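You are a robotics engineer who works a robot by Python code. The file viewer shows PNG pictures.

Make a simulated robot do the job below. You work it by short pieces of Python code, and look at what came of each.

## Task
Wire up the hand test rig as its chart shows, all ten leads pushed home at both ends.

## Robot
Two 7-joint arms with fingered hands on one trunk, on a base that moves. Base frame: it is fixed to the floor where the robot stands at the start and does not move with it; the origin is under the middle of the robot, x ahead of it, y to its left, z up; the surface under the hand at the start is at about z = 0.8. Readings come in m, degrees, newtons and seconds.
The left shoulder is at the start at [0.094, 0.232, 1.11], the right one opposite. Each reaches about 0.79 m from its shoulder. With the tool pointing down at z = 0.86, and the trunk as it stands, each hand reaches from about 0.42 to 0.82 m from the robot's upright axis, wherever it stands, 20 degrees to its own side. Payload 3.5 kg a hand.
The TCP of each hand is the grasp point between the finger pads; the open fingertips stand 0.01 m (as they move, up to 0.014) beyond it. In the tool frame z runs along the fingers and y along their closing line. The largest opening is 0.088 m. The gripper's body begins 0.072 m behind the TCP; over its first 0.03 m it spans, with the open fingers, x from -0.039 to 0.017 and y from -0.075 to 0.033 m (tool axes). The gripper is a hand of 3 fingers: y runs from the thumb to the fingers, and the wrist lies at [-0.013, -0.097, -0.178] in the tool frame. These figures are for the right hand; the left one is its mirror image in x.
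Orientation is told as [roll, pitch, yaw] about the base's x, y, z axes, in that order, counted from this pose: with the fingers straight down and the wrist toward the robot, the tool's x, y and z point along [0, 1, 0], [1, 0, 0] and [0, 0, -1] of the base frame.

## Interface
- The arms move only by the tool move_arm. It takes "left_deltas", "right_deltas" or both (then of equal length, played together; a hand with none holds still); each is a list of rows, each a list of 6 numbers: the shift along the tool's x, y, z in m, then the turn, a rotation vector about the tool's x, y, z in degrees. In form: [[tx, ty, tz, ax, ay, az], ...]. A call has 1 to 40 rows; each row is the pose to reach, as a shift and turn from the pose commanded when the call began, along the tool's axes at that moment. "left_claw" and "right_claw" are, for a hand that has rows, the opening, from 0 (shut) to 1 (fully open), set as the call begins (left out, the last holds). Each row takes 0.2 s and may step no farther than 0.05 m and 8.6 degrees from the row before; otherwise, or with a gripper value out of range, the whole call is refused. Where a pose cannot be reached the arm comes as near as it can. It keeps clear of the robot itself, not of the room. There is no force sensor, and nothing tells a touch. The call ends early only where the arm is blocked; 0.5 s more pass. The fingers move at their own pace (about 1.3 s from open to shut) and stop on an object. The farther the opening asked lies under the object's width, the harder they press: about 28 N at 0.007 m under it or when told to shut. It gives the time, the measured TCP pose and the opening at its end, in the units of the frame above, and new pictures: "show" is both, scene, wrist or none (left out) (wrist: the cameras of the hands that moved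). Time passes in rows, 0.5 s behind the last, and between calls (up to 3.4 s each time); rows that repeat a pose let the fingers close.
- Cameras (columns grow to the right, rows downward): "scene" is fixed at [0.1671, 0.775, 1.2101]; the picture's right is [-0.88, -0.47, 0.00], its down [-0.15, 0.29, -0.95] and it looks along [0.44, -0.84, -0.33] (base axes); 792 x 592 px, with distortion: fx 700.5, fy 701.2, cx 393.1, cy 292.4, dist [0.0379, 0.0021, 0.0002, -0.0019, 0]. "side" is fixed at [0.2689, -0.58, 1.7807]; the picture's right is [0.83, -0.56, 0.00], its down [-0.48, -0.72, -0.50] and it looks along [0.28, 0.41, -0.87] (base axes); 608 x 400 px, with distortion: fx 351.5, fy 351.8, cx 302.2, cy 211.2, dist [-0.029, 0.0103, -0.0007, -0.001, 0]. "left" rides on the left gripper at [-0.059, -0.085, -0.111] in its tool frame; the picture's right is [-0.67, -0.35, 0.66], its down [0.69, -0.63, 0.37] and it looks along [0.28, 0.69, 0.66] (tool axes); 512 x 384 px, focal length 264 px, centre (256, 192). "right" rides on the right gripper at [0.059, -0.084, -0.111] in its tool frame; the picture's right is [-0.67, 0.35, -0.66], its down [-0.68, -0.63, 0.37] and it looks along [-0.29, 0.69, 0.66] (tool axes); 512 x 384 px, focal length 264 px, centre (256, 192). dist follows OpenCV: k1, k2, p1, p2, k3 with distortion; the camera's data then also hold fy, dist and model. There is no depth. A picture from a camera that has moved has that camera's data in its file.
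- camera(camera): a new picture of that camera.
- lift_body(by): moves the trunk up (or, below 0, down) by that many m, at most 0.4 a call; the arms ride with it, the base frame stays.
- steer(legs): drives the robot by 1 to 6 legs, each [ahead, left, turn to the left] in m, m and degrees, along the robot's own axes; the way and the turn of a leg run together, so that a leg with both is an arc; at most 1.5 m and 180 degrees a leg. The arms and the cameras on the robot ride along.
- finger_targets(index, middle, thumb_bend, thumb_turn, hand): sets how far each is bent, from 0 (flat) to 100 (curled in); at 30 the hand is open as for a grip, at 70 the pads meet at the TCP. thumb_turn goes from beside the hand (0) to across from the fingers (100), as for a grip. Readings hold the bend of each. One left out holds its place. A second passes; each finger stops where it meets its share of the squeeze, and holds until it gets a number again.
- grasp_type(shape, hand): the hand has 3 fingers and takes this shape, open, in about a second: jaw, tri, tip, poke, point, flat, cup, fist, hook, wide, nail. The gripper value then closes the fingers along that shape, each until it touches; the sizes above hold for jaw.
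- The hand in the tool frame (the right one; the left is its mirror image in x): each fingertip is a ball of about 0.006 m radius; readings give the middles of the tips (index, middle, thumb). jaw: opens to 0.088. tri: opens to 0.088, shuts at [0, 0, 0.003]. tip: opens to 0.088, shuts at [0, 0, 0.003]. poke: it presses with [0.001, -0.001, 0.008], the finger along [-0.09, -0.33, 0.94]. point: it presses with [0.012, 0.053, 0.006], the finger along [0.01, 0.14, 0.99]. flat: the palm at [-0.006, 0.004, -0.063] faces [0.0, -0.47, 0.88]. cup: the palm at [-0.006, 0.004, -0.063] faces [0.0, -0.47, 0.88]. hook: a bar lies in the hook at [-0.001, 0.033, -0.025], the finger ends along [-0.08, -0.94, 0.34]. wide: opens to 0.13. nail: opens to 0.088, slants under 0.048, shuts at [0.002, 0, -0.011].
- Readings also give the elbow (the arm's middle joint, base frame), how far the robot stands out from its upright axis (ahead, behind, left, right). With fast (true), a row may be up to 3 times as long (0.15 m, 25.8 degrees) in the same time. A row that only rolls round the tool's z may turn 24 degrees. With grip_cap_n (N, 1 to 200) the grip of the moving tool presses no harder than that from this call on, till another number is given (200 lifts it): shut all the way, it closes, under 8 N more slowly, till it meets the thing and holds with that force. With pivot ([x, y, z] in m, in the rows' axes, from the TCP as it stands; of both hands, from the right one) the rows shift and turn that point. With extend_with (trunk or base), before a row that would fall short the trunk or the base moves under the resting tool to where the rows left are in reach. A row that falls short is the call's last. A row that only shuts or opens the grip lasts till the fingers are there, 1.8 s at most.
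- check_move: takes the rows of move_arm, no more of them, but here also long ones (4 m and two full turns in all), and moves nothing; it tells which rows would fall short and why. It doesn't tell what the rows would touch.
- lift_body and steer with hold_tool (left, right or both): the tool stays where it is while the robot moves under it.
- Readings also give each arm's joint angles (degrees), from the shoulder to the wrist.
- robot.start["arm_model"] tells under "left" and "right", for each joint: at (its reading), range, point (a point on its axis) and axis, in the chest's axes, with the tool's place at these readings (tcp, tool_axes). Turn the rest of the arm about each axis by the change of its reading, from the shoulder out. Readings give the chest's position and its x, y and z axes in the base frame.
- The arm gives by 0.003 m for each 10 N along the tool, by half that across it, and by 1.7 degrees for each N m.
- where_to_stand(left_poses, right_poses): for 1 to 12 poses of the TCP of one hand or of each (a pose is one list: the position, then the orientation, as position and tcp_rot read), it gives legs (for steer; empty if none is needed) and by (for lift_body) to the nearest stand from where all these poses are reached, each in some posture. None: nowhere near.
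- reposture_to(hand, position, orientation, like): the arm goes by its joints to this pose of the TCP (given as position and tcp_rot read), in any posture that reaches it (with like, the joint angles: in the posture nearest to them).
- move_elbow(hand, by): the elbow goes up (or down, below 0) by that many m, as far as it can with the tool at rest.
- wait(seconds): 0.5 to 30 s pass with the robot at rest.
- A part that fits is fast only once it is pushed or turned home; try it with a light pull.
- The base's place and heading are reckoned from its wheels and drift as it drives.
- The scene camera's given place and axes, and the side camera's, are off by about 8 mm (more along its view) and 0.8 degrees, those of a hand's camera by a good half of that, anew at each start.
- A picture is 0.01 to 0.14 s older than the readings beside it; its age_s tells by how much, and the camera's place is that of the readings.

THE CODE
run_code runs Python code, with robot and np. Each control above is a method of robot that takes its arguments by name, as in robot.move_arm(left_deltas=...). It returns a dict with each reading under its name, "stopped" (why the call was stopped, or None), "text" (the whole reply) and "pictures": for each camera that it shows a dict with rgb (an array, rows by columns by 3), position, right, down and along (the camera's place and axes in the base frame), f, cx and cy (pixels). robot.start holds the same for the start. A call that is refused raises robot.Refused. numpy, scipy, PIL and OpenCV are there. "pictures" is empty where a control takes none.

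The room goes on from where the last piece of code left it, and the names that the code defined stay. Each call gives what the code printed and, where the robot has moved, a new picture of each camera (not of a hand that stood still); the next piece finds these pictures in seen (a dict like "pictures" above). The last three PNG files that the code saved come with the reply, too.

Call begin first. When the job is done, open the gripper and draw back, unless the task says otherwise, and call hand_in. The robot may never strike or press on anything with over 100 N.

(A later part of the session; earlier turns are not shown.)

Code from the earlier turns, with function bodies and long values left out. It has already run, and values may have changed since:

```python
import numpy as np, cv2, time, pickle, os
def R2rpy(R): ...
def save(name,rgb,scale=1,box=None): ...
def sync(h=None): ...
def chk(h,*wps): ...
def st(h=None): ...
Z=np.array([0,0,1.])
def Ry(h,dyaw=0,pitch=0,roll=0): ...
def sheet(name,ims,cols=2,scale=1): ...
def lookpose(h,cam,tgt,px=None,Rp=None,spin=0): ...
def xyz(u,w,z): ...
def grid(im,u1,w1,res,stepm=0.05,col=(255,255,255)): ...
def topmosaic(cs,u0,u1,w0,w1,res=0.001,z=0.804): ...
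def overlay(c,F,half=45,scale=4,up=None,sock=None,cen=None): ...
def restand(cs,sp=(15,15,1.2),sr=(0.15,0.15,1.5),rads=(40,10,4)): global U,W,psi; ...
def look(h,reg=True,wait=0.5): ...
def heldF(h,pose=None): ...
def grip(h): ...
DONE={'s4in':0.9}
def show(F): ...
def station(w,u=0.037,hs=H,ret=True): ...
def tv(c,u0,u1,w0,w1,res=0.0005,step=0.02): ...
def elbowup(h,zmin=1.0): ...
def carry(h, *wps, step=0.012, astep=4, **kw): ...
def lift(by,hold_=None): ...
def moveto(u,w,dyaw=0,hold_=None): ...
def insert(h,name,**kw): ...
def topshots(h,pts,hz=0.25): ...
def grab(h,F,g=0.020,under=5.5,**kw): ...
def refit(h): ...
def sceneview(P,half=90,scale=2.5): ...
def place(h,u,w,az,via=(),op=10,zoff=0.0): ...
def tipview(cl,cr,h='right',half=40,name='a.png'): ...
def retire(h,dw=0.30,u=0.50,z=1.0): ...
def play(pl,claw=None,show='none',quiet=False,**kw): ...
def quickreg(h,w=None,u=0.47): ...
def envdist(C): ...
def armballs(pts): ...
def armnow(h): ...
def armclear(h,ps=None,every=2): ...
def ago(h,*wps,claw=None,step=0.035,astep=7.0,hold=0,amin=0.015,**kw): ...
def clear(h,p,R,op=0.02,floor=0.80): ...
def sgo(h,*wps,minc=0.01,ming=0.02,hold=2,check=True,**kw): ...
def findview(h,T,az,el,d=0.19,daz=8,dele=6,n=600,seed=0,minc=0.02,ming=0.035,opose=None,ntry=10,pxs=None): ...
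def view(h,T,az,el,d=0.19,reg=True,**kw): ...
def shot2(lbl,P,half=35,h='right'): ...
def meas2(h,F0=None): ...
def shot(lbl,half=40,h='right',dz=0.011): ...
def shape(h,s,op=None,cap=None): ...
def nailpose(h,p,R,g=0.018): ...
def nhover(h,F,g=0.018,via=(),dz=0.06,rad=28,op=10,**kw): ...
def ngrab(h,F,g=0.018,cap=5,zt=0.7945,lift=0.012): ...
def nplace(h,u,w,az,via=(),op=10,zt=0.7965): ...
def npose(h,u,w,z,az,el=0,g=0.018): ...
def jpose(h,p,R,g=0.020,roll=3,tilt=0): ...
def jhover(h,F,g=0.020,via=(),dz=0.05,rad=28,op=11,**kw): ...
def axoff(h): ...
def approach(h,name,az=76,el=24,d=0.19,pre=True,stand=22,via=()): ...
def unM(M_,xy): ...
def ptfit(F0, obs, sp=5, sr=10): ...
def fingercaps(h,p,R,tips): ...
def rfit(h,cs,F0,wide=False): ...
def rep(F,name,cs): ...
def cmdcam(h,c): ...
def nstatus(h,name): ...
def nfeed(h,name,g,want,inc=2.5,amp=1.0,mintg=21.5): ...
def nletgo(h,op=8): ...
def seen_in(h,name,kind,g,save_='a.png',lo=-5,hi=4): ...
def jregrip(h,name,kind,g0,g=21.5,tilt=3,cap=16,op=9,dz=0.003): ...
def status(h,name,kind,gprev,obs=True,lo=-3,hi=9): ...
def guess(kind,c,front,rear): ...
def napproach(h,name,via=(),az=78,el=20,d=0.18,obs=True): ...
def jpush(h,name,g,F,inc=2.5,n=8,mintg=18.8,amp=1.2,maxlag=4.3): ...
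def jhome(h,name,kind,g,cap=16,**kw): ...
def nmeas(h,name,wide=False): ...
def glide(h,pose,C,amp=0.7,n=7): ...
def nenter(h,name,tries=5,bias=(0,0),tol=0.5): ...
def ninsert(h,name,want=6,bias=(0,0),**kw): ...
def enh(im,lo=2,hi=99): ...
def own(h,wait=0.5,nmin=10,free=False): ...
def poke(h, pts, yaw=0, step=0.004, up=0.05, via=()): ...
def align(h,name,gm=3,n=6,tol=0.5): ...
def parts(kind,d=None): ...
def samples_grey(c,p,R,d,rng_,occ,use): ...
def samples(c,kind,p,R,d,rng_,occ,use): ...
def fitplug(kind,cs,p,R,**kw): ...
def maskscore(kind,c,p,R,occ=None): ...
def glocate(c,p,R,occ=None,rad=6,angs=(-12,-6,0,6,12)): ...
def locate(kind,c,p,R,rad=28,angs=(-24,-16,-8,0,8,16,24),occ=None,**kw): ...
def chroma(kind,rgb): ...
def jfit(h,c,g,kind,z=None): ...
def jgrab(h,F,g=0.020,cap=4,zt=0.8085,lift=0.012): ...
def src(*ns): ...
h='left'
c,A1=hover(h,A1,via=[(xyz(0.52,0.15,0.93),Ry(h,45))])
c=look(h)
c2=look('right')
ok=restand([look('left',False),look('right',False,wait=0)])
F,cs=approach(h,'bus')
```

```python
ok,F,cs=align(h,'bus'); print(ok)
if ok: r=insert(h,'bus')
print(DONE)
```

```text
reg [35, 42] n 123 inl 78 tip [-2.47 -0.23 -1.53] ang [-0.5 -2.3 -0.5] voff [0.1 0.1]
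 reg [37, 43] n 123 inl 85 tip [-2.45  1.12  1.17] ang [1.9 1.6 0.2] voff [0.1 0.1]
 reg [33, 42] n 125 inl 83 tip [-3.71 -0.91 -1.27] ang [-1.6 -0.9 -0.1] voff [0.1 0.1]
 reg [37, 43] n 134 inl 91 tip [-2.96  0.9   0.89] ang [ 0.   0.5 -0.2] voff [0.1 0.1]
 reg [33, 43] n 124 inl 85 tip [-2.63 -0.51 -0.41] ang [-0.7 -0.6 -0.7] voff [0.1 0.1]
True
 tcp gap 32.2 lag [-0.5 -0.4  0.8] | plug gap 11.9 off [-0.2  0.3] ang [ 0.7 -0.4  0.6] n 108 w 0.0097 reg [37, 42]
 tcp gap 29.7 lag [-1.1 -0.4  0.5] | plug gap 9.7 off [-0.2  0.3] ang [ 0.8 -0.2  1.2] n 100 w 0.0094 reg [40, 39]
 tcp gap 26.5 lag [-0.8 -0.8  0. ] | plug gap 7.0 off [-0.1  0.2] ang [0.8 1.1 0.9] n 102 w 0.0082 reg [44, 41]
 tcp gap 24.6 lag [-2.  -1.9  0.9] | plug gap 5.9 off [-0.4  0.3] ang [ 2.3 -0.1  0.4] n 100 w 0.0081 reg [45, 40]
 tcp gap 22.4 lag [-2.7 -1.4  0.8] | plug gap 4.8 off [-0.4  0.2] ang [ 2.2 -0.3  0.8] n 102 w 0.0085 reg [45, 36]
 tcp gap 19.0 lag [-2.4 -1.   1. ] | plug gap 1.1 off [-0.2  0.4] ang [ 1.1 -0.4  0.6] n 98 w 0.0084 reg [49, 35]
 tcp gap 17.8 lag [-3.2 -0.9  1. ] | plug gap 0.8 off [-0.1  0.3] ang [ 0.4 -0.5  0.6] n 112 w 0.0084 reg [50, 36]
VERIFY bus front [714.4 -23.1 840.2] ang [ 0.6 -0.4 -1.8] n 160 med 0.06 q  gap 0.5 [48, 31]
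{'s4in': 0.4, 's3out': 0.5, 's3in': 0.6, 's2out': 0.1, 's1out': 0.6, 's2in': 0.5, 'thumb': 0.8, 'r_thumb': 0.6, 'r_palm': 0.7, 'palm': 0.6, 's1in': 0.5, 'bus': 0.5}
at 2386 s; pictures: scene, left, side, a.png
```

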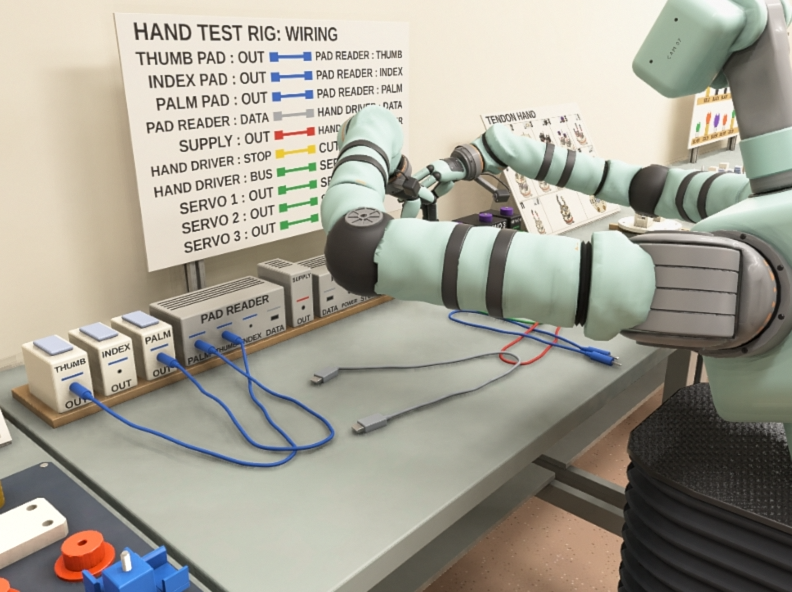

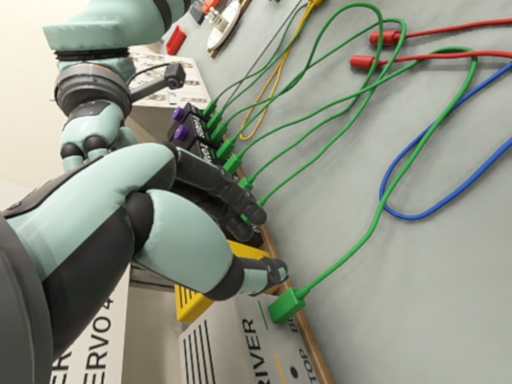

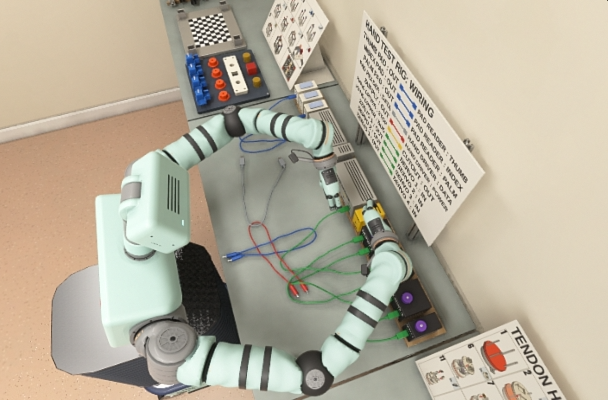

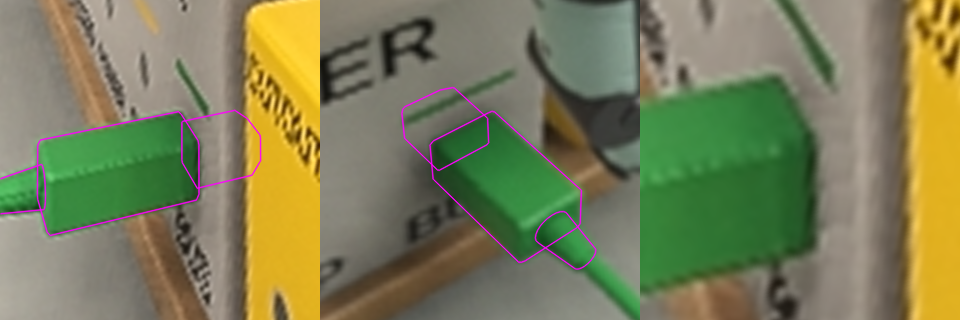

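```python
_=station(-0.08,-0.13)
cs=topshots('left',[(0.37,-0.02),(0.50,0.0)])+topshots('right',[(0.42,-0.2)])
print([c['reg']['n'] for c in cs])
im=topmosaic(cs,0.28,0.72,-0.32,0.2,0.0005); save('a.png',grid(im,0.72,0.2,0.0005,0.02))
```

```text
base [-0.127 -0.078 -0.045]
restand {'n': 174, 'med': 0.1, 'dx': array([ 0.91,  1.78,  0.57, -0.01, -0.02, -0.05]), 'sd': array([0.3 , 0.21, 0.34, 0.03, 0.09, 0.03])}
restand {'n': 77, 'med': 0.06, 'dx': array([ 0.03, -1.68, -0.27, -0.03,  0.02, -0.02]), 'sd': array([0.43, 0.66, 0.46, 0.08, 0.12, 0.12])}
[0, 108, 49]
at 2409 s; pictures: scene, right, left, side, a.png
```

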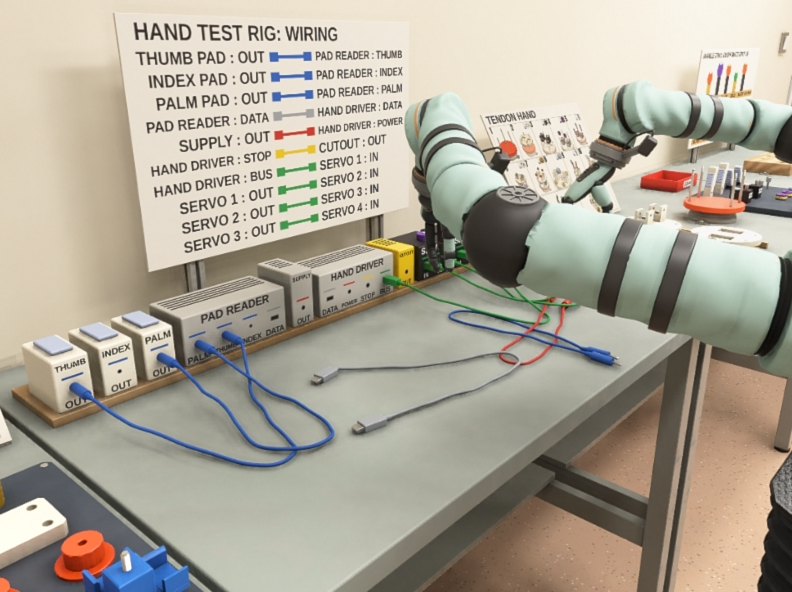

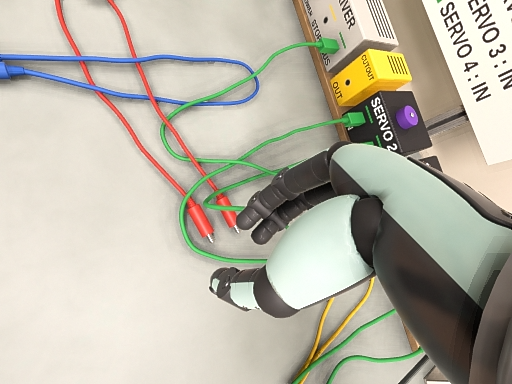

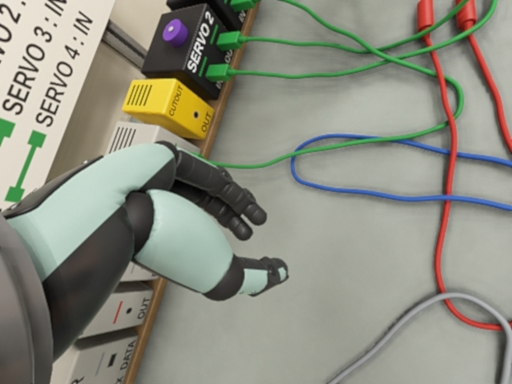

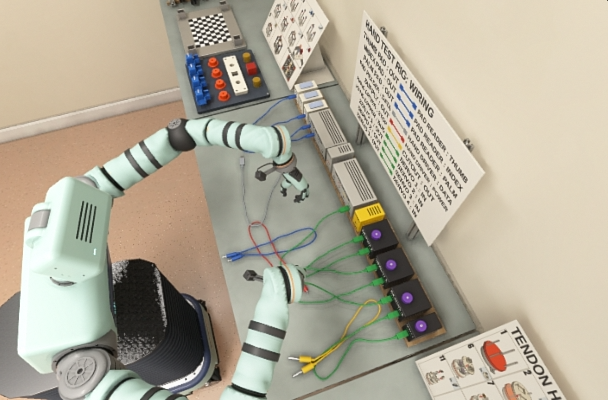

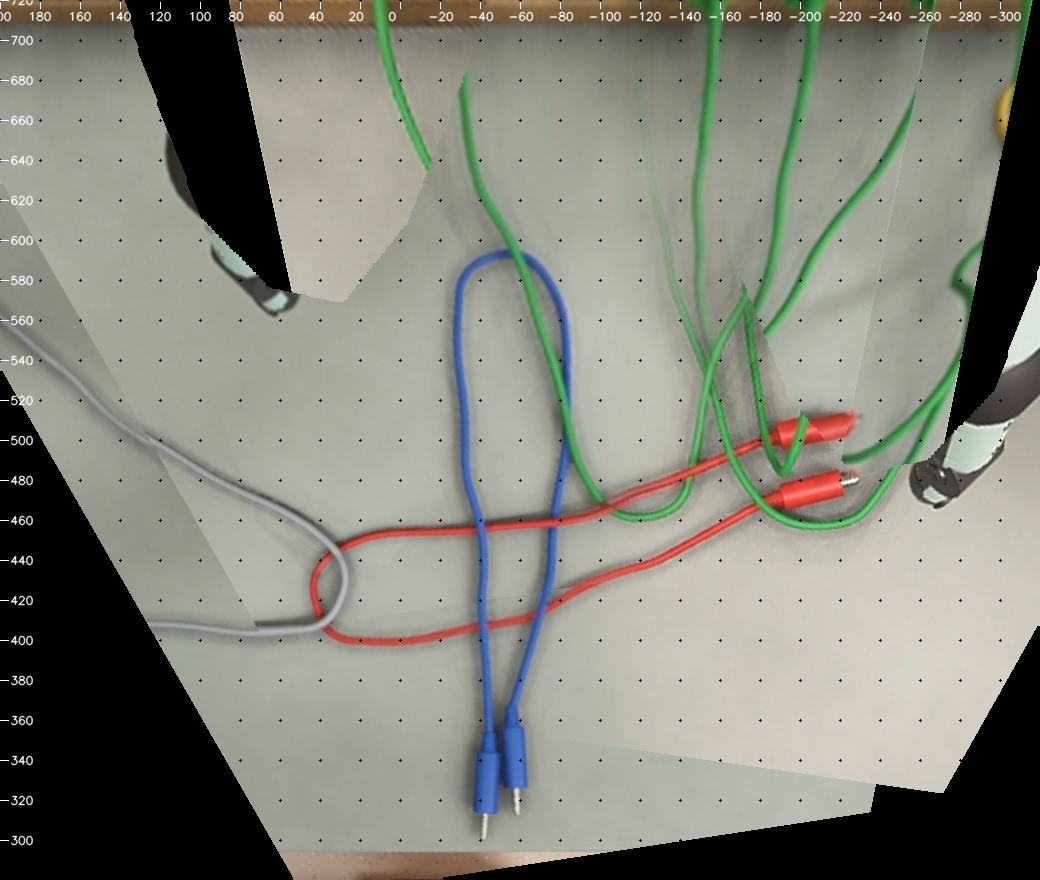

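```python
retire('right',0.27)
c1,c2=poke('left',[(390,-53,0.8),(378,-44,0.8),(372,-10,0.8),(376,30,0.8),(384,55,0.8)],yaw=-30)
sheet('a.png',[c1['rgb'],c2['rgb']],2,1.3)
```

```text
elbow left 0.9494 -> 1.0078 None
poke tip [-2.3 -0.7  1.9] reg 0
at 2430 s; pictures: scene, right, left, side, a.png
```

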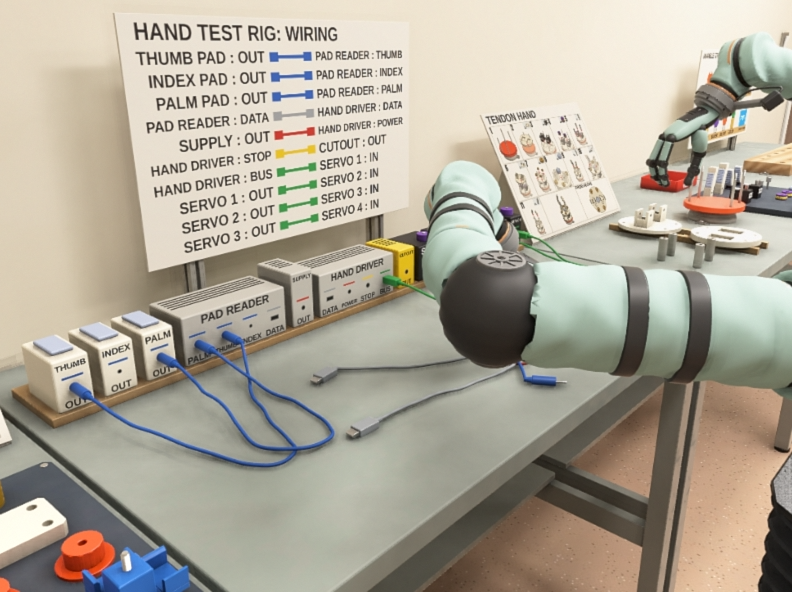

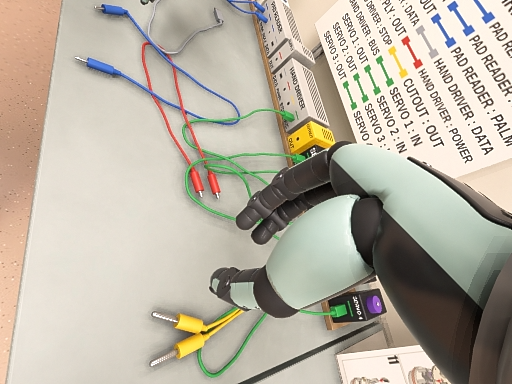

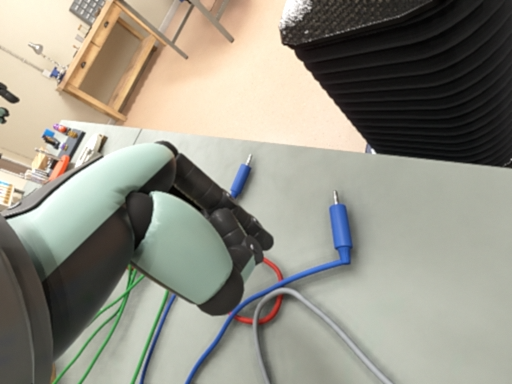

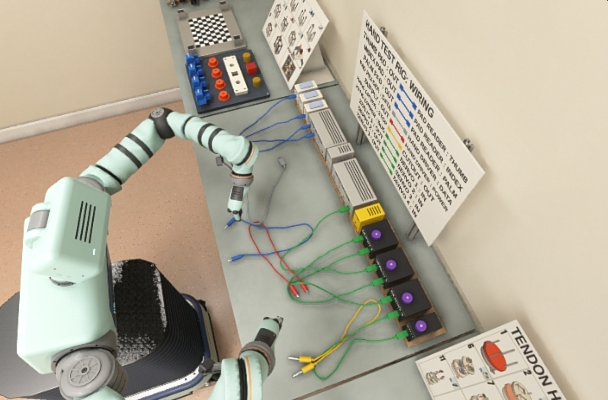

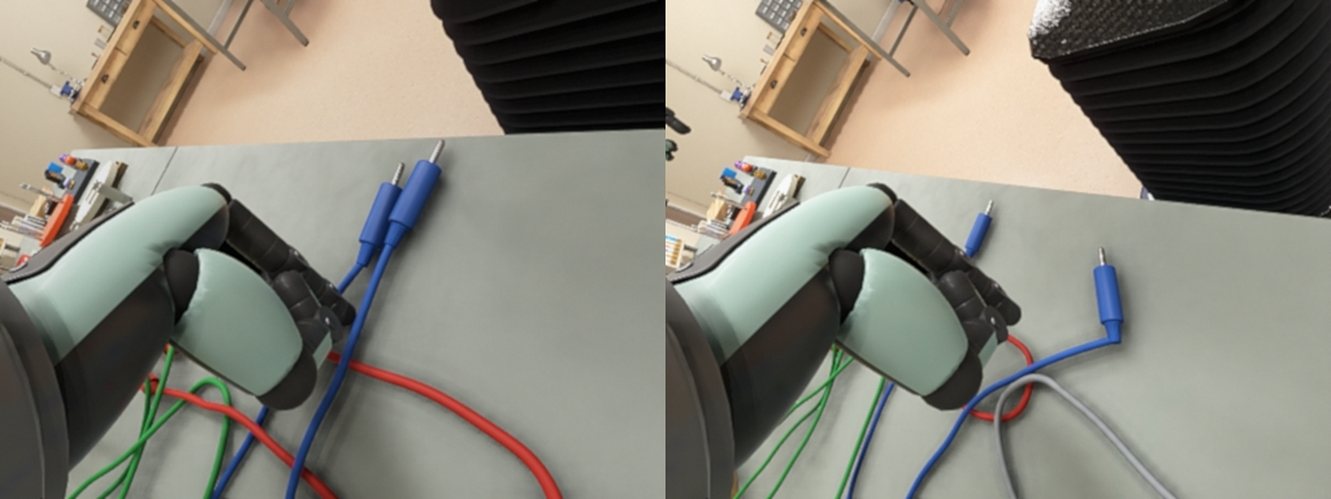

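```python
B1=guess('blue',c2,(338,205),(344,247)); B1=locate('blue',c2,B1['p'],B1['R'],12); print(show(B1))
save('a.png',tv(c2,0.28,0.6,-0.15,0.2,0.0004,0.02))
src('nailpose')
```

```text
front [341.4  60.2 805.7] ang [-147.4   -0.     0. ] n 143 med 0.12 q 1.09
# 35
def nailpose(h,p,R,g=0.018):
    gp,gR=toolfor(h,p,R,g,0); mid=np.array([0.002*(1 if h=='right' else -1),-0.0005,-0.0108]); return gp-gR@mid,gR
at 2430 s; pictures: a.png
```

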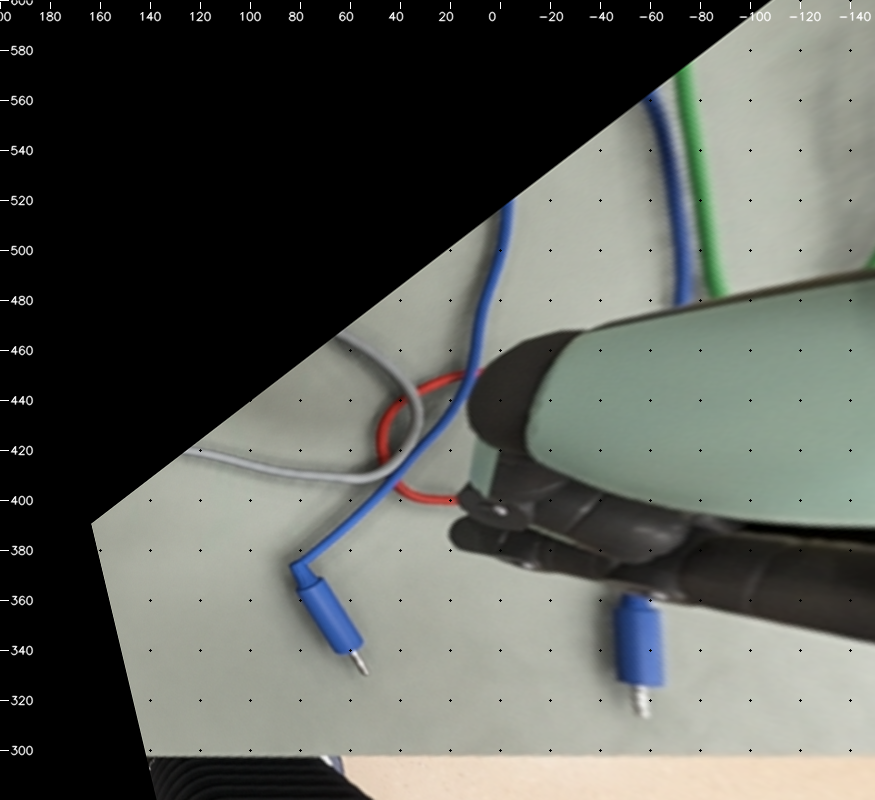

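```python
src('ik','chk','chest','basepose')
retire('left',0.30)
gp,gR=nailpose('right',B1['p'],B1['R'],0.02)
print(robot.where_to_stand(right_poses=[list(map(float,gp))+list(map(float,R2rpy(gR)))])['text'][:600])
print(chk('right',(xyz(0.38,-0.1,0.92),Ry('right',-10)),(gp+Z*0.06,gR),(gp,gR))[:900])
```

```text
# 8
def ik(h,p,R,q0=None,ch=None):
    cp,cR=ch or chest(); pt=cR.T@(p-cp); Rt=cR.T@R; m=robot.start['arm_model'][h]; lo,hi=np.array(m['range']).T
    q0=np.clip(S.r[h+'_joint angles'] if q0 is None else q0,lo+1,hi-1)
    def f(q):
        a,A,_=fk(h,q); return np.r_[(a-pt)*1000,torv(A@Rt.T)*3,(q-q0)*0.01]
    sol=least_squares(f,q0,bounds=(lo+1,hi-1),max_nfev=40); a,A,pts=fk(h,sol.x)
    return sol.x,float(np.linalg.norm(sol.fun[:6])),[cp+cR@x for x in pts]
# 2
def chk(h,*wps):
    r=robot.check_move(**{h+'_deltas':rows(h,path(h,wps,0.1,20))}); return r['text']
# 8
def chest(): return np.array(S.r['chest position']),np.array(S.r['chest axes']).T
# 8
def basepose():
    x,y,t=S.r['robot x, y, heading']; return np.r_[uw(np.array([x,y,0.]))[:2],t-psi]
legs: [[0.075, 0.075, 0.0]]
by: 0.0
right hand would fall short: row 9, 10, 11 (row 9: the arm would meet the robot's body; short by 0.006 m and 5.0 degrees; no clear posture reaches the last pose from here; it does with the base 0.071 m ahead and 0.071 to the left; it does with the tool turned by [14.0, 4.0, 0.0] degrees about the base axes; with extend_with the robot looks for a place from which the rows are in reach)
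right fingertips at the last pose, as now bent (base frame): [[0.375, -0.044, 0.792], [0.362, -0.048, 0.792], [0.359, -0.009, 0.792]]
at 2433 s; pictures: scene, left, side
```

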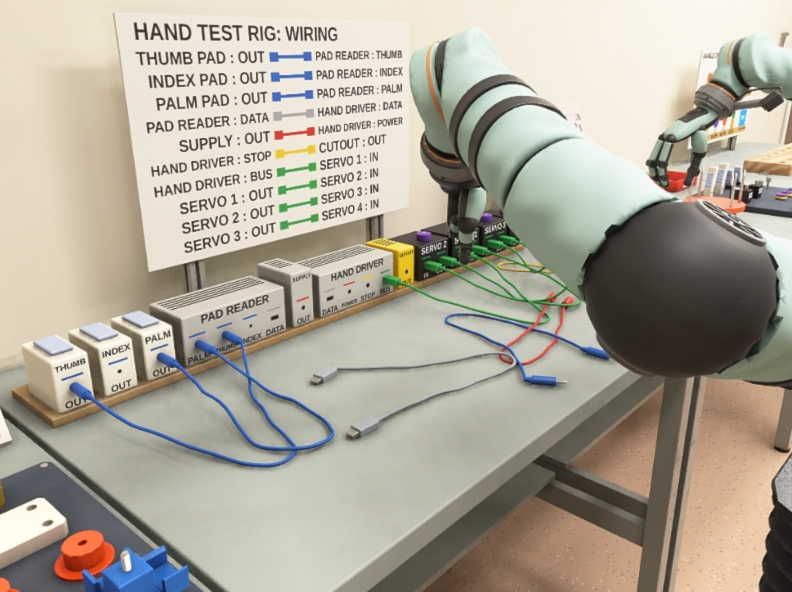

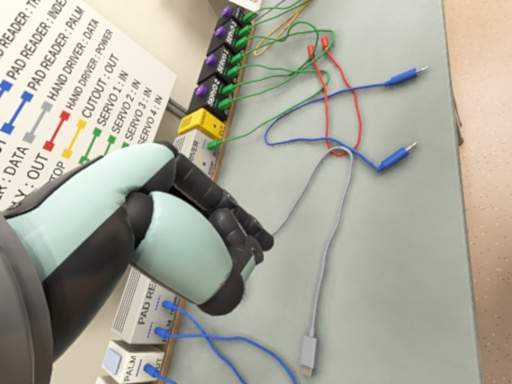

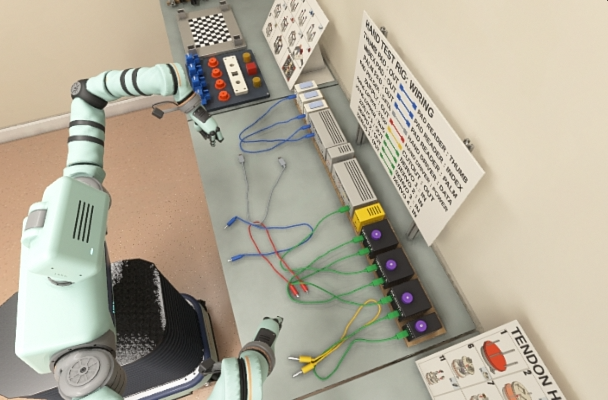

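```python
shape('left','jaw',26); elbowup('left',1.05)
moveto(-0.12,0.14); quickreg('right')
h='right'
gp,gR=nailpose('right',B1['p'],B1['R'],0.02)
print(chk('right',(xyz(0.40,0.03,0.92),Ry('right',-20)),(gp+Z*0.06,gR),(gp,gR))[:600])
c,B1=nhover(h,B1,g=0.02,via=[(xyz(0.40,0.03,0.92),Ry('right',-20))],rad=14)
sheet('a.png',[overlay(c,B1,60,4),cv2.resize(c['rgb'],(640,480))],2); st(h)
```

```text
base [-0.122  0.136 -0.08 ]
restand {'n': 156, 'med': 0.07, 'dx': array([ 0.49, -0.21, -0.41,  0.04,  0.09,  0.05]), 'sd': array([0.31, 0.27, 0.49, 0.03, 0.1 , 0.04])}
every row is in reach
right fingertips at the last pose, as now bent (base frame): [[0.376, -0.043, 0.793], [0.362, -0.047, 0.793], [0.359, -0.007, 0.793]]
nhover front [342.9  61.1 805.7] ang [-147.3    0.1    0. ] n 129 med 0.04 q 1.04 reg 0
right [0.3655, -0.0261, 0.8564] [-0.1, 0.1, -72.7] w 0.0206 q [158.7, 30.3, -125.1, 113.4, 134.7, -86.1, 172.7] elb [0.1919, -0.114, 1.2278]
at 2454 s; pictures: scene, right, left, side, a.png
```

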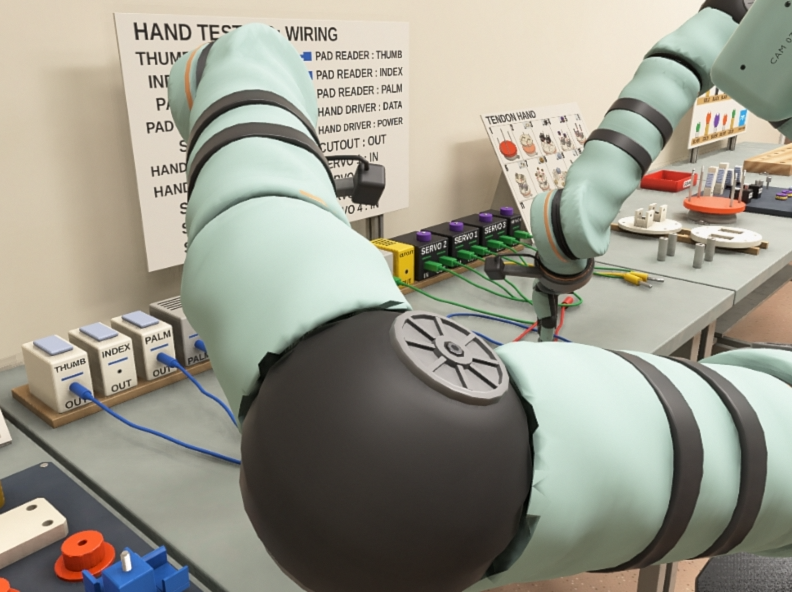

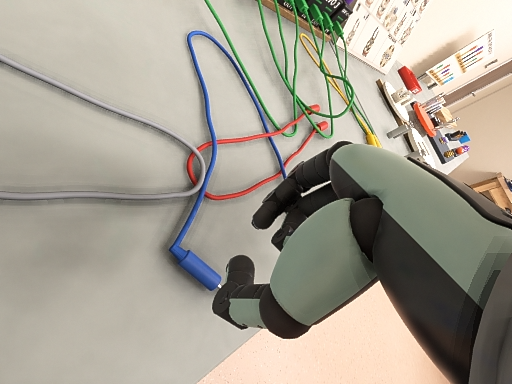

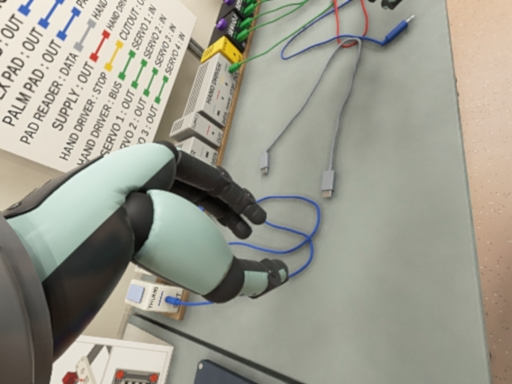

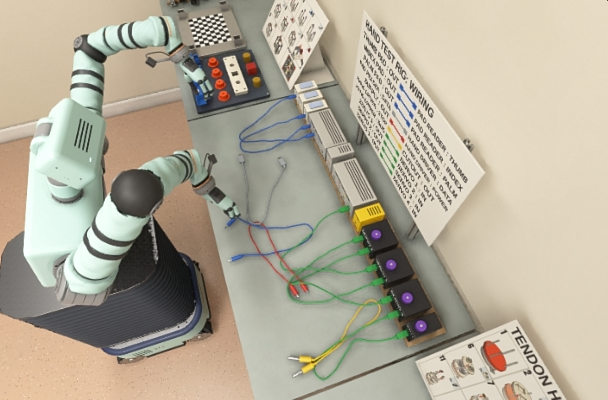

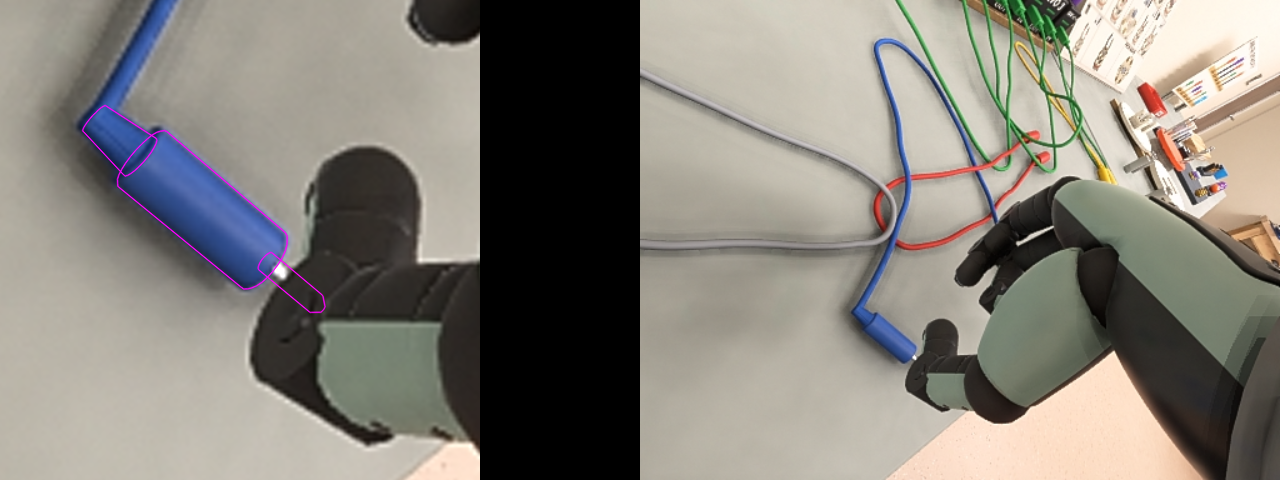

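```python
c,Fb=ngrab(h,B1,g=0.02,cap=6)
sheet('a.png',[overlay(c,Fb,60,4),cv2.resize(c['rgb'],(640,480))],2); st(h)
```

```text
nheld front [342.   62.7 820.5] ang [-149.7    1.2    0. ] n 114 med 0.15 q  [-16.2  -2.7 -12. ] (0.0074, [[2.7, 8.1, -10.3], [-7.4, -1.8, -48.6], [2.3, -11.9, -12.8]], [74.0, 100.0, 50.0, 100.0])
right [0.3629, -0.0271, 0.808] [-0.2, -0.3, -73.2] w 0.0074 q [159.1, 20.9, -132.9, 113.8, 130.9, -72.4, 172.1] elb [0.2061, -0.068, 1.2174]
at 2460 s; pictures: scene, right, side, a.png
```

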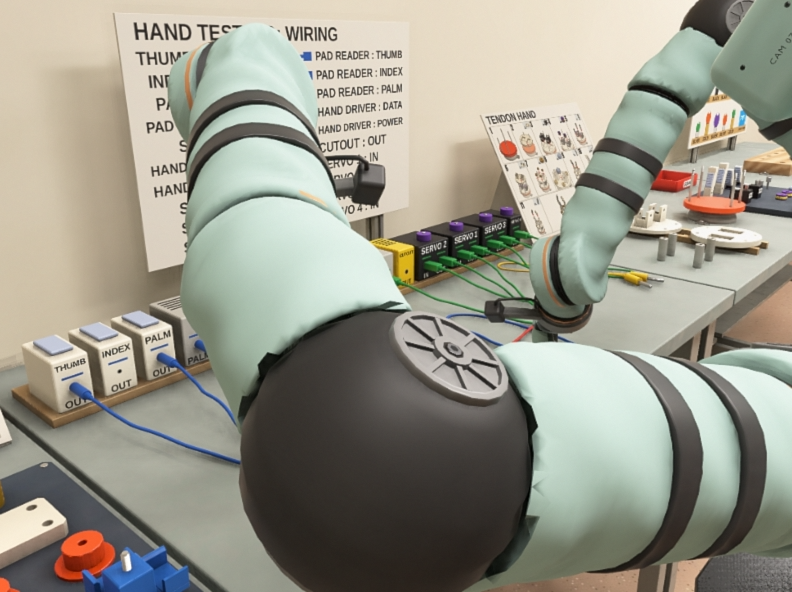

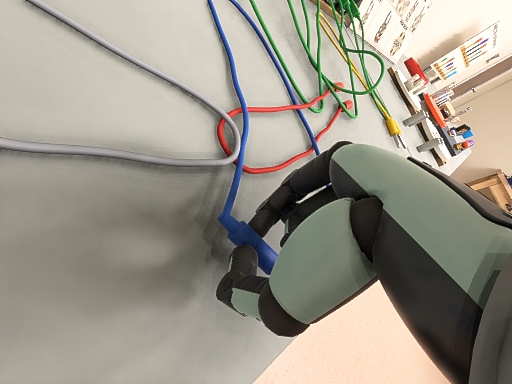

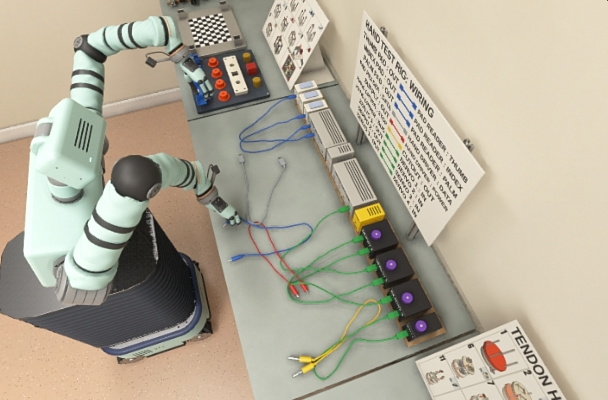

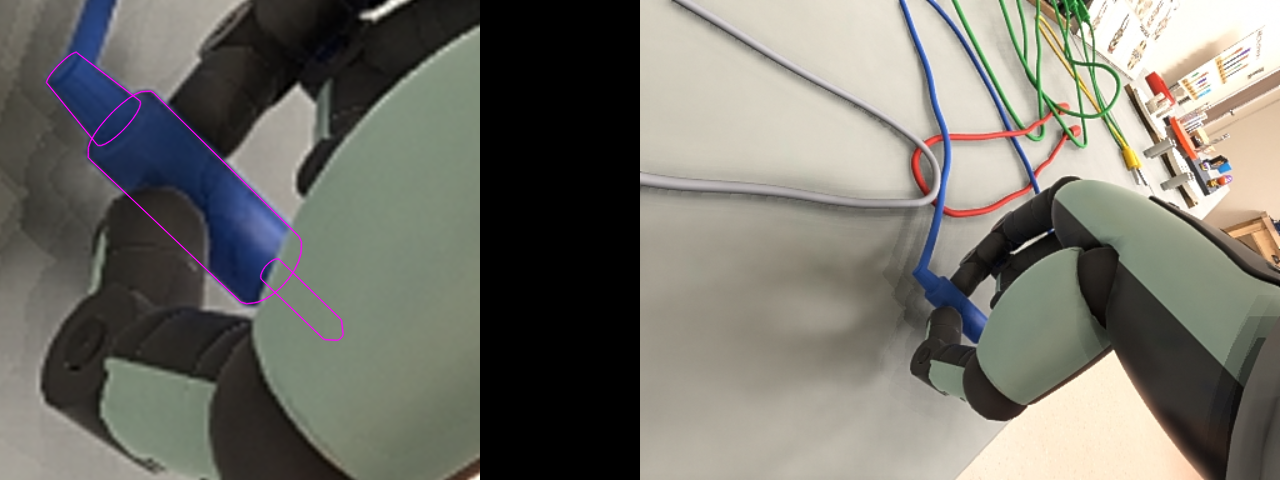

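```python
sgo(h,npose(h,345,60,860,-145),npose(h,420,40,930,-95),npose(h,510,20,1010,-45,15),step=0.015,astep=5)
sgo('left',lookpose('left',xyz(0.36,0.36,0.98),xyz(0.47,-0.03,0.85),(380,150)))
c=look('left',False); cr=look(h,False,wait=0); save('a.png',c['rgb'],2); print(grip(h)); st(h)
```

```text
(0.0061, [[3.9, 8.0, -10.8], [-7.4, -1.8, -48.6], [2.4, -11.5, -11.5]], [74.0, 100.0, 50.0, 100.0])
right [0.4904, -0.105, 0.993] [-14.9, -0.3, 29.6] w 0.0061 q [136.3, 65.5, -94.6, 97.8, 113.5, -65.9, 32.7] elb [0.1562, -0.2974, 1.1606]
at 2470 s; pictures: scene, right, left, side, a.png
```

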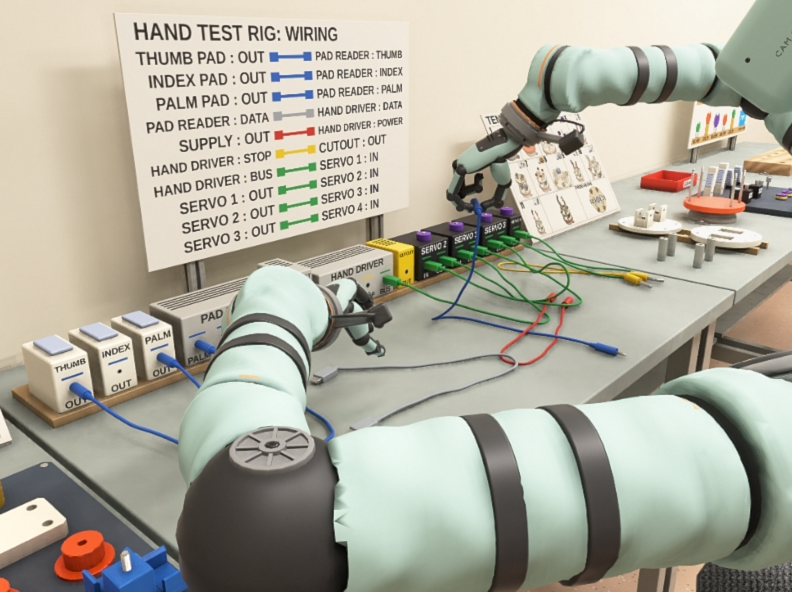

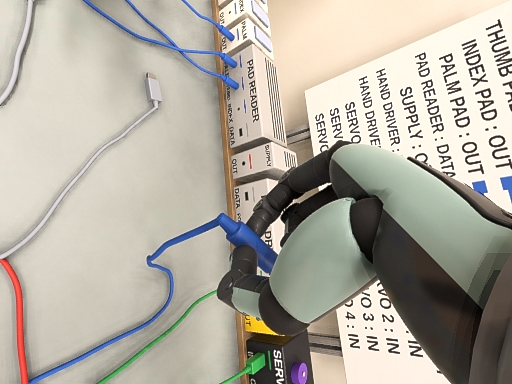

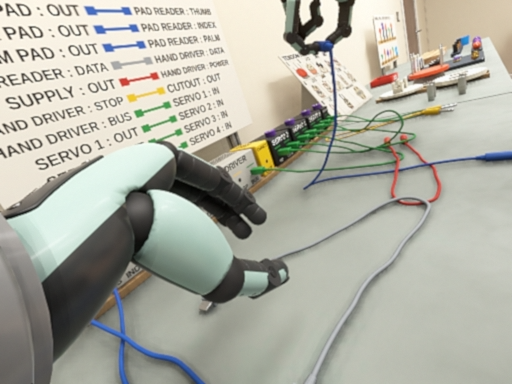

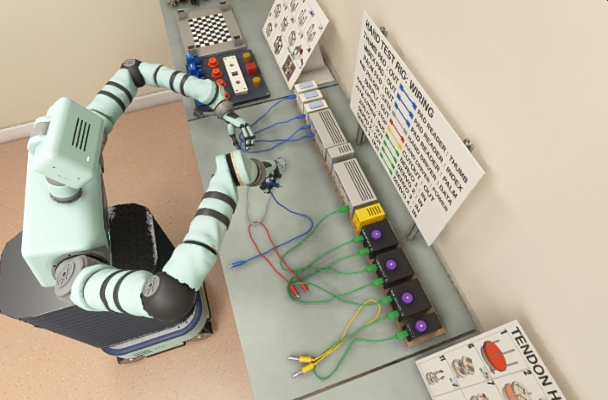

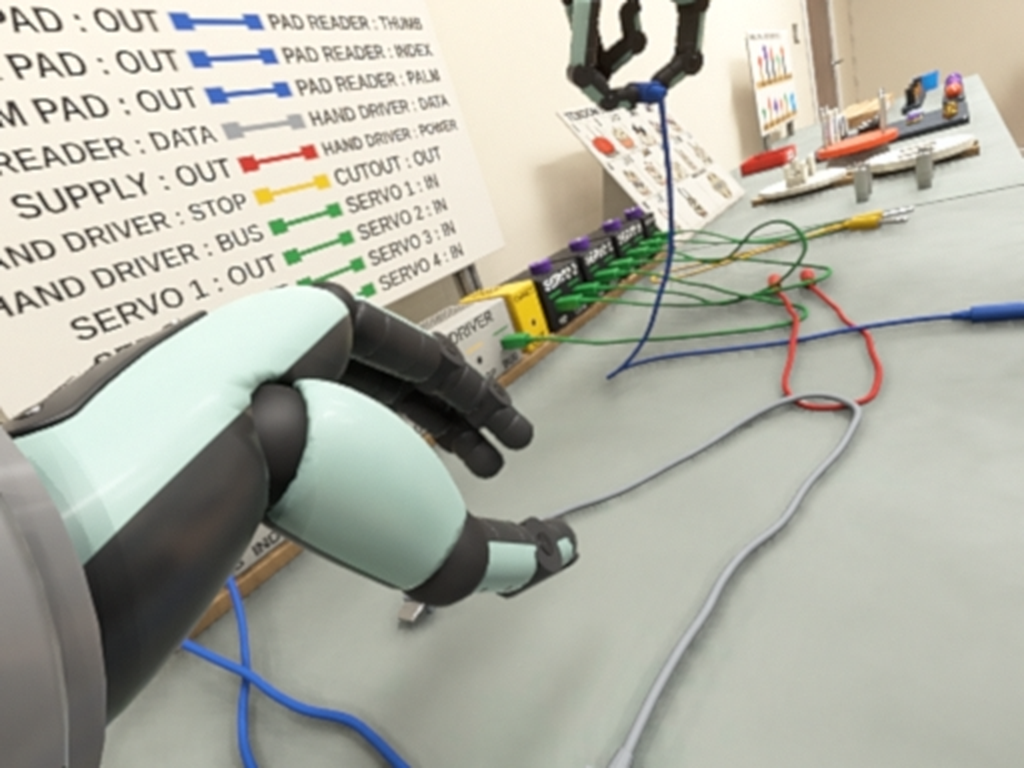

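```python
sgo(h,npose(h,550,30,1120,-25,35),npose(h,570,40,1220,-15,50),step=0.012,astep=5)
c=look('left',False); save('a.png',c['rgb'],2); print(grip(h)); st(h)
```

```text
(0.0063, [[3.9, 8.0, -10.8], [-7.4, -1.8, -48.6], [2.4, -11.5, -11.5]], [74.0, 100.0, 50.0, 100.0])
right [0.5575, -0.1126, 1.2009] [-50.3, -0.3, 59.1] w 0.0063 q [142.6, 57.2, -78.8, 69.9, 117.3, -70.9, -21.4] elb [0.1703, -0.2529, 1.188]
at 2475 s; pictures: scene, right, side, a.png
```

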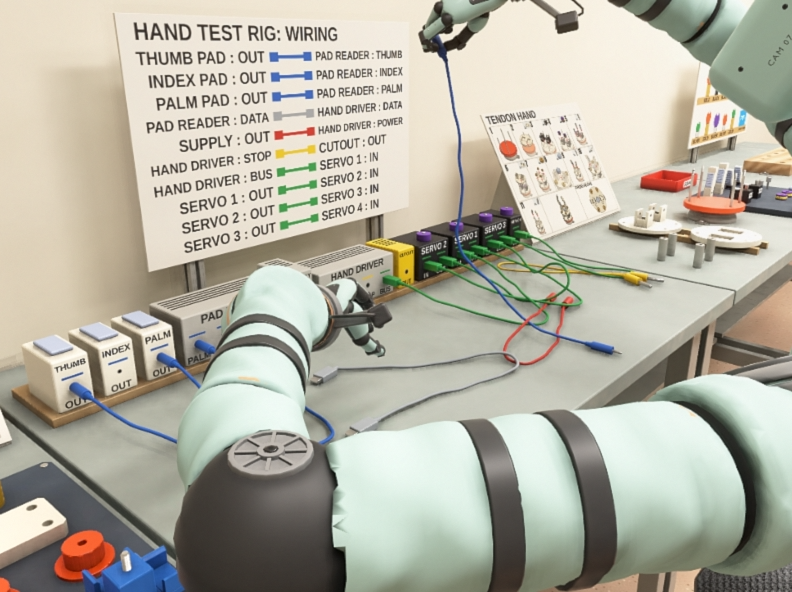

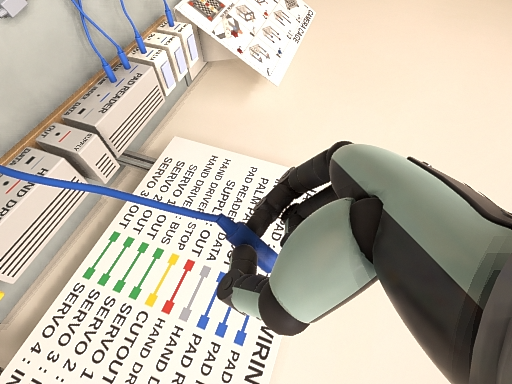

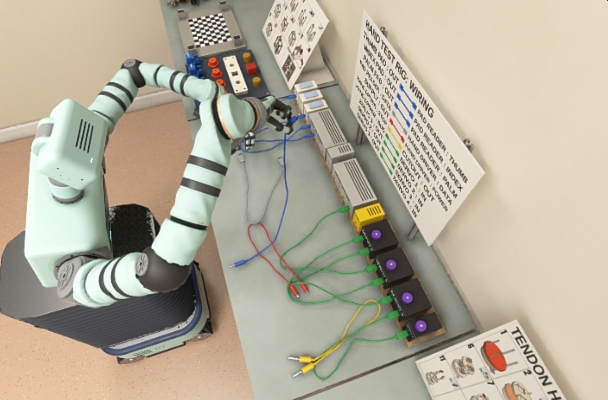

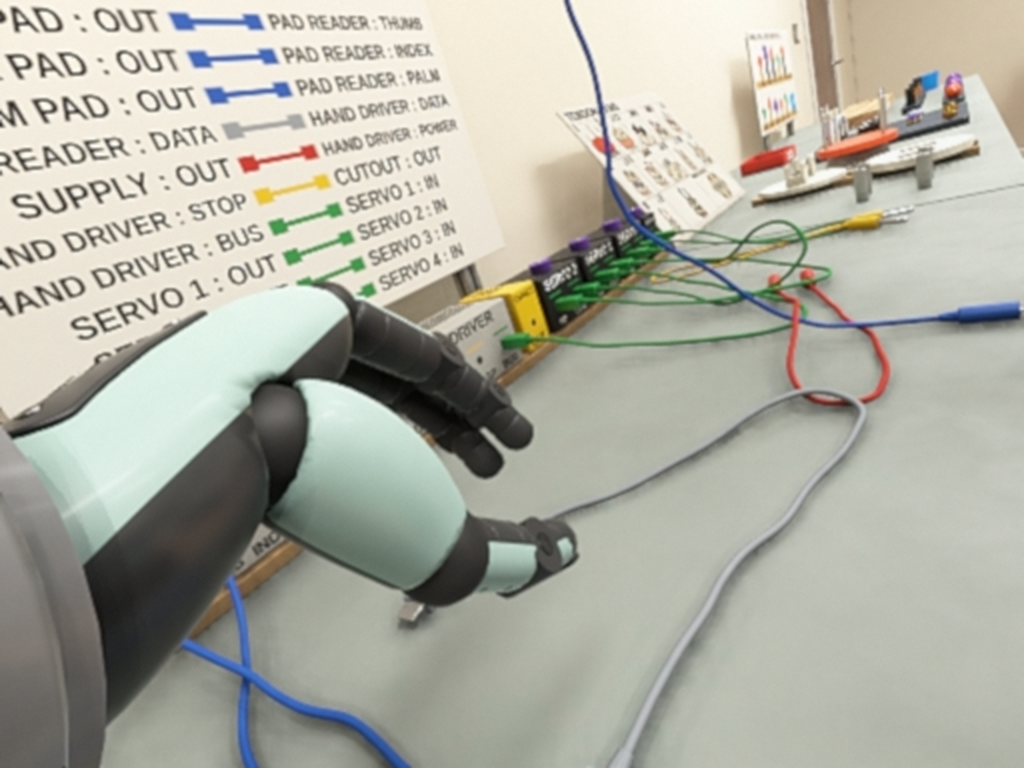

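```python
lift(0.10,'both')
sgo(h,npose(h,610,60,1310,-10,60),step=0.01,astep=5)
c=look('left',False); ims=[c['rgb']]
sgo(h,npose(h,625,90,1360,-8,63),step=0.01,astep=5)
c=look('left',False); ims.append(c['rgb']); sheet('a.png',ims,2,1.4); print(grip(h)); st(h)
```

```text
trunk [-0.188, 0.266] [[0.458, 0.267, 0.9], [0.567, 0.037, 1.2]]
Traceback (most recent call last):
  File "code221", line 4, in <module>
    sgo(h,npose(h,625,90,1360,-8,63),step=0.01,astep=5)
    ~~~^^^^^^^^^^^^^^^^^^^^^^^^^^^^^^^^^^^^^^^^^^^^^^^^
RuntimeError: right hand would fall short: row 1 (row 1: the arm is stretched; short by 0.005 m and 0.0 degrees; the last pose is in reach with the trunk moved by 0.05 m; with extend_with the robot looks for a place from which the rows are in reach)
right fingertips at the last pose, as now bent (base frame): [[0.623, -0.067, 1.342], [0.591, -0.064, 1.369], [0.613, -0.085, 1.344]]
at 2481 s; pictures: scene, right, side
```

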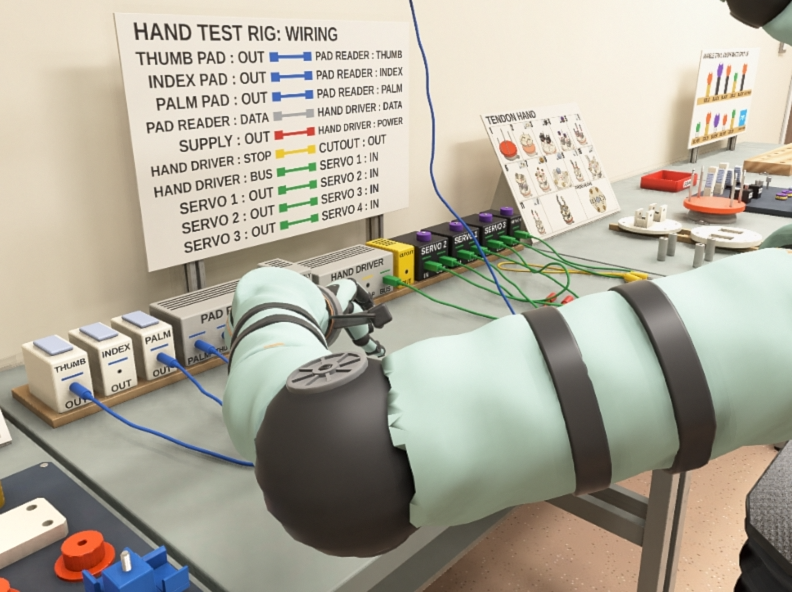

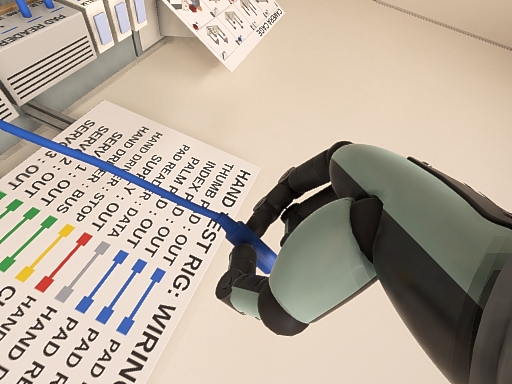

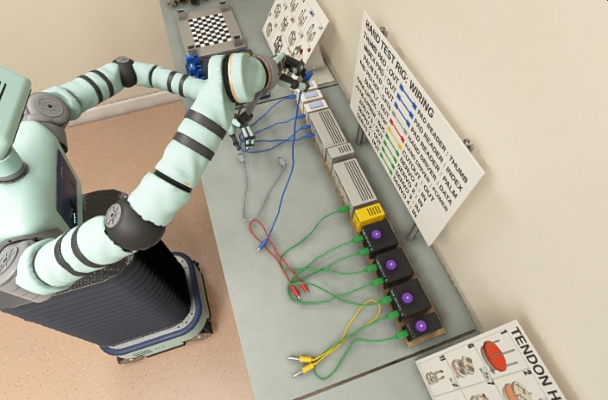

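```python
sgo('left',lookpose('left',xyz(0.46,0.40,1.06),xyz(0.50,-0.03,0.88),(380,150))); elbowup('left',1.1); st()
moveto(0.02,0.14,hold_='both')
c=look('left',False); ims=[c['rgb']]
sgo(h,npose(h,630,80,1360,-8,63),step=0.01,astep=5)
c=look('left',False); ims.append(c['rgb']); sheet('a.png',ims,2,1.4); print(grip(h)); st(h)
```

```text
elbow left 1.0589 -> 1.0791 None
left [0.5979, 0.1521, 0.9659] [-36.1, -17.3, -61.4] w 0.0253 q [80.4, 48.9, -56.9, 45.3, 163.8, -80.3, -17.5] elb [0.3664, 0.4297, 1.0791]
right [0.6071, -0.1032, 1.2911] [-60.0, -0.2, 64.1] w 0.0068 q [124.8, 43.6, -76.3, 51.7, 112.7, -54.5, -45.7] elb [0.1717, -0.2049, 1.2734]
base [ 0.023  0.135 -0.43 ]
(0.0068, [[3.9, 8.0, -10.8], [-7.4, -1.8, -48.6], [2.2, -12.1, -11.9]], [74.0, 100.0, 50.0, 100.0])
right [0.6306, -0.0912, 1.3409] [-63.2, -0.1, 66.2] w 0.0068 q [134.3, 58.9, -78.0, 83.9, 105.7, -58.8, -21.4] elb [0.2486, -0.2869, 1.318]
at 2493 s; pictures: scene, right, left, side, a.png
```

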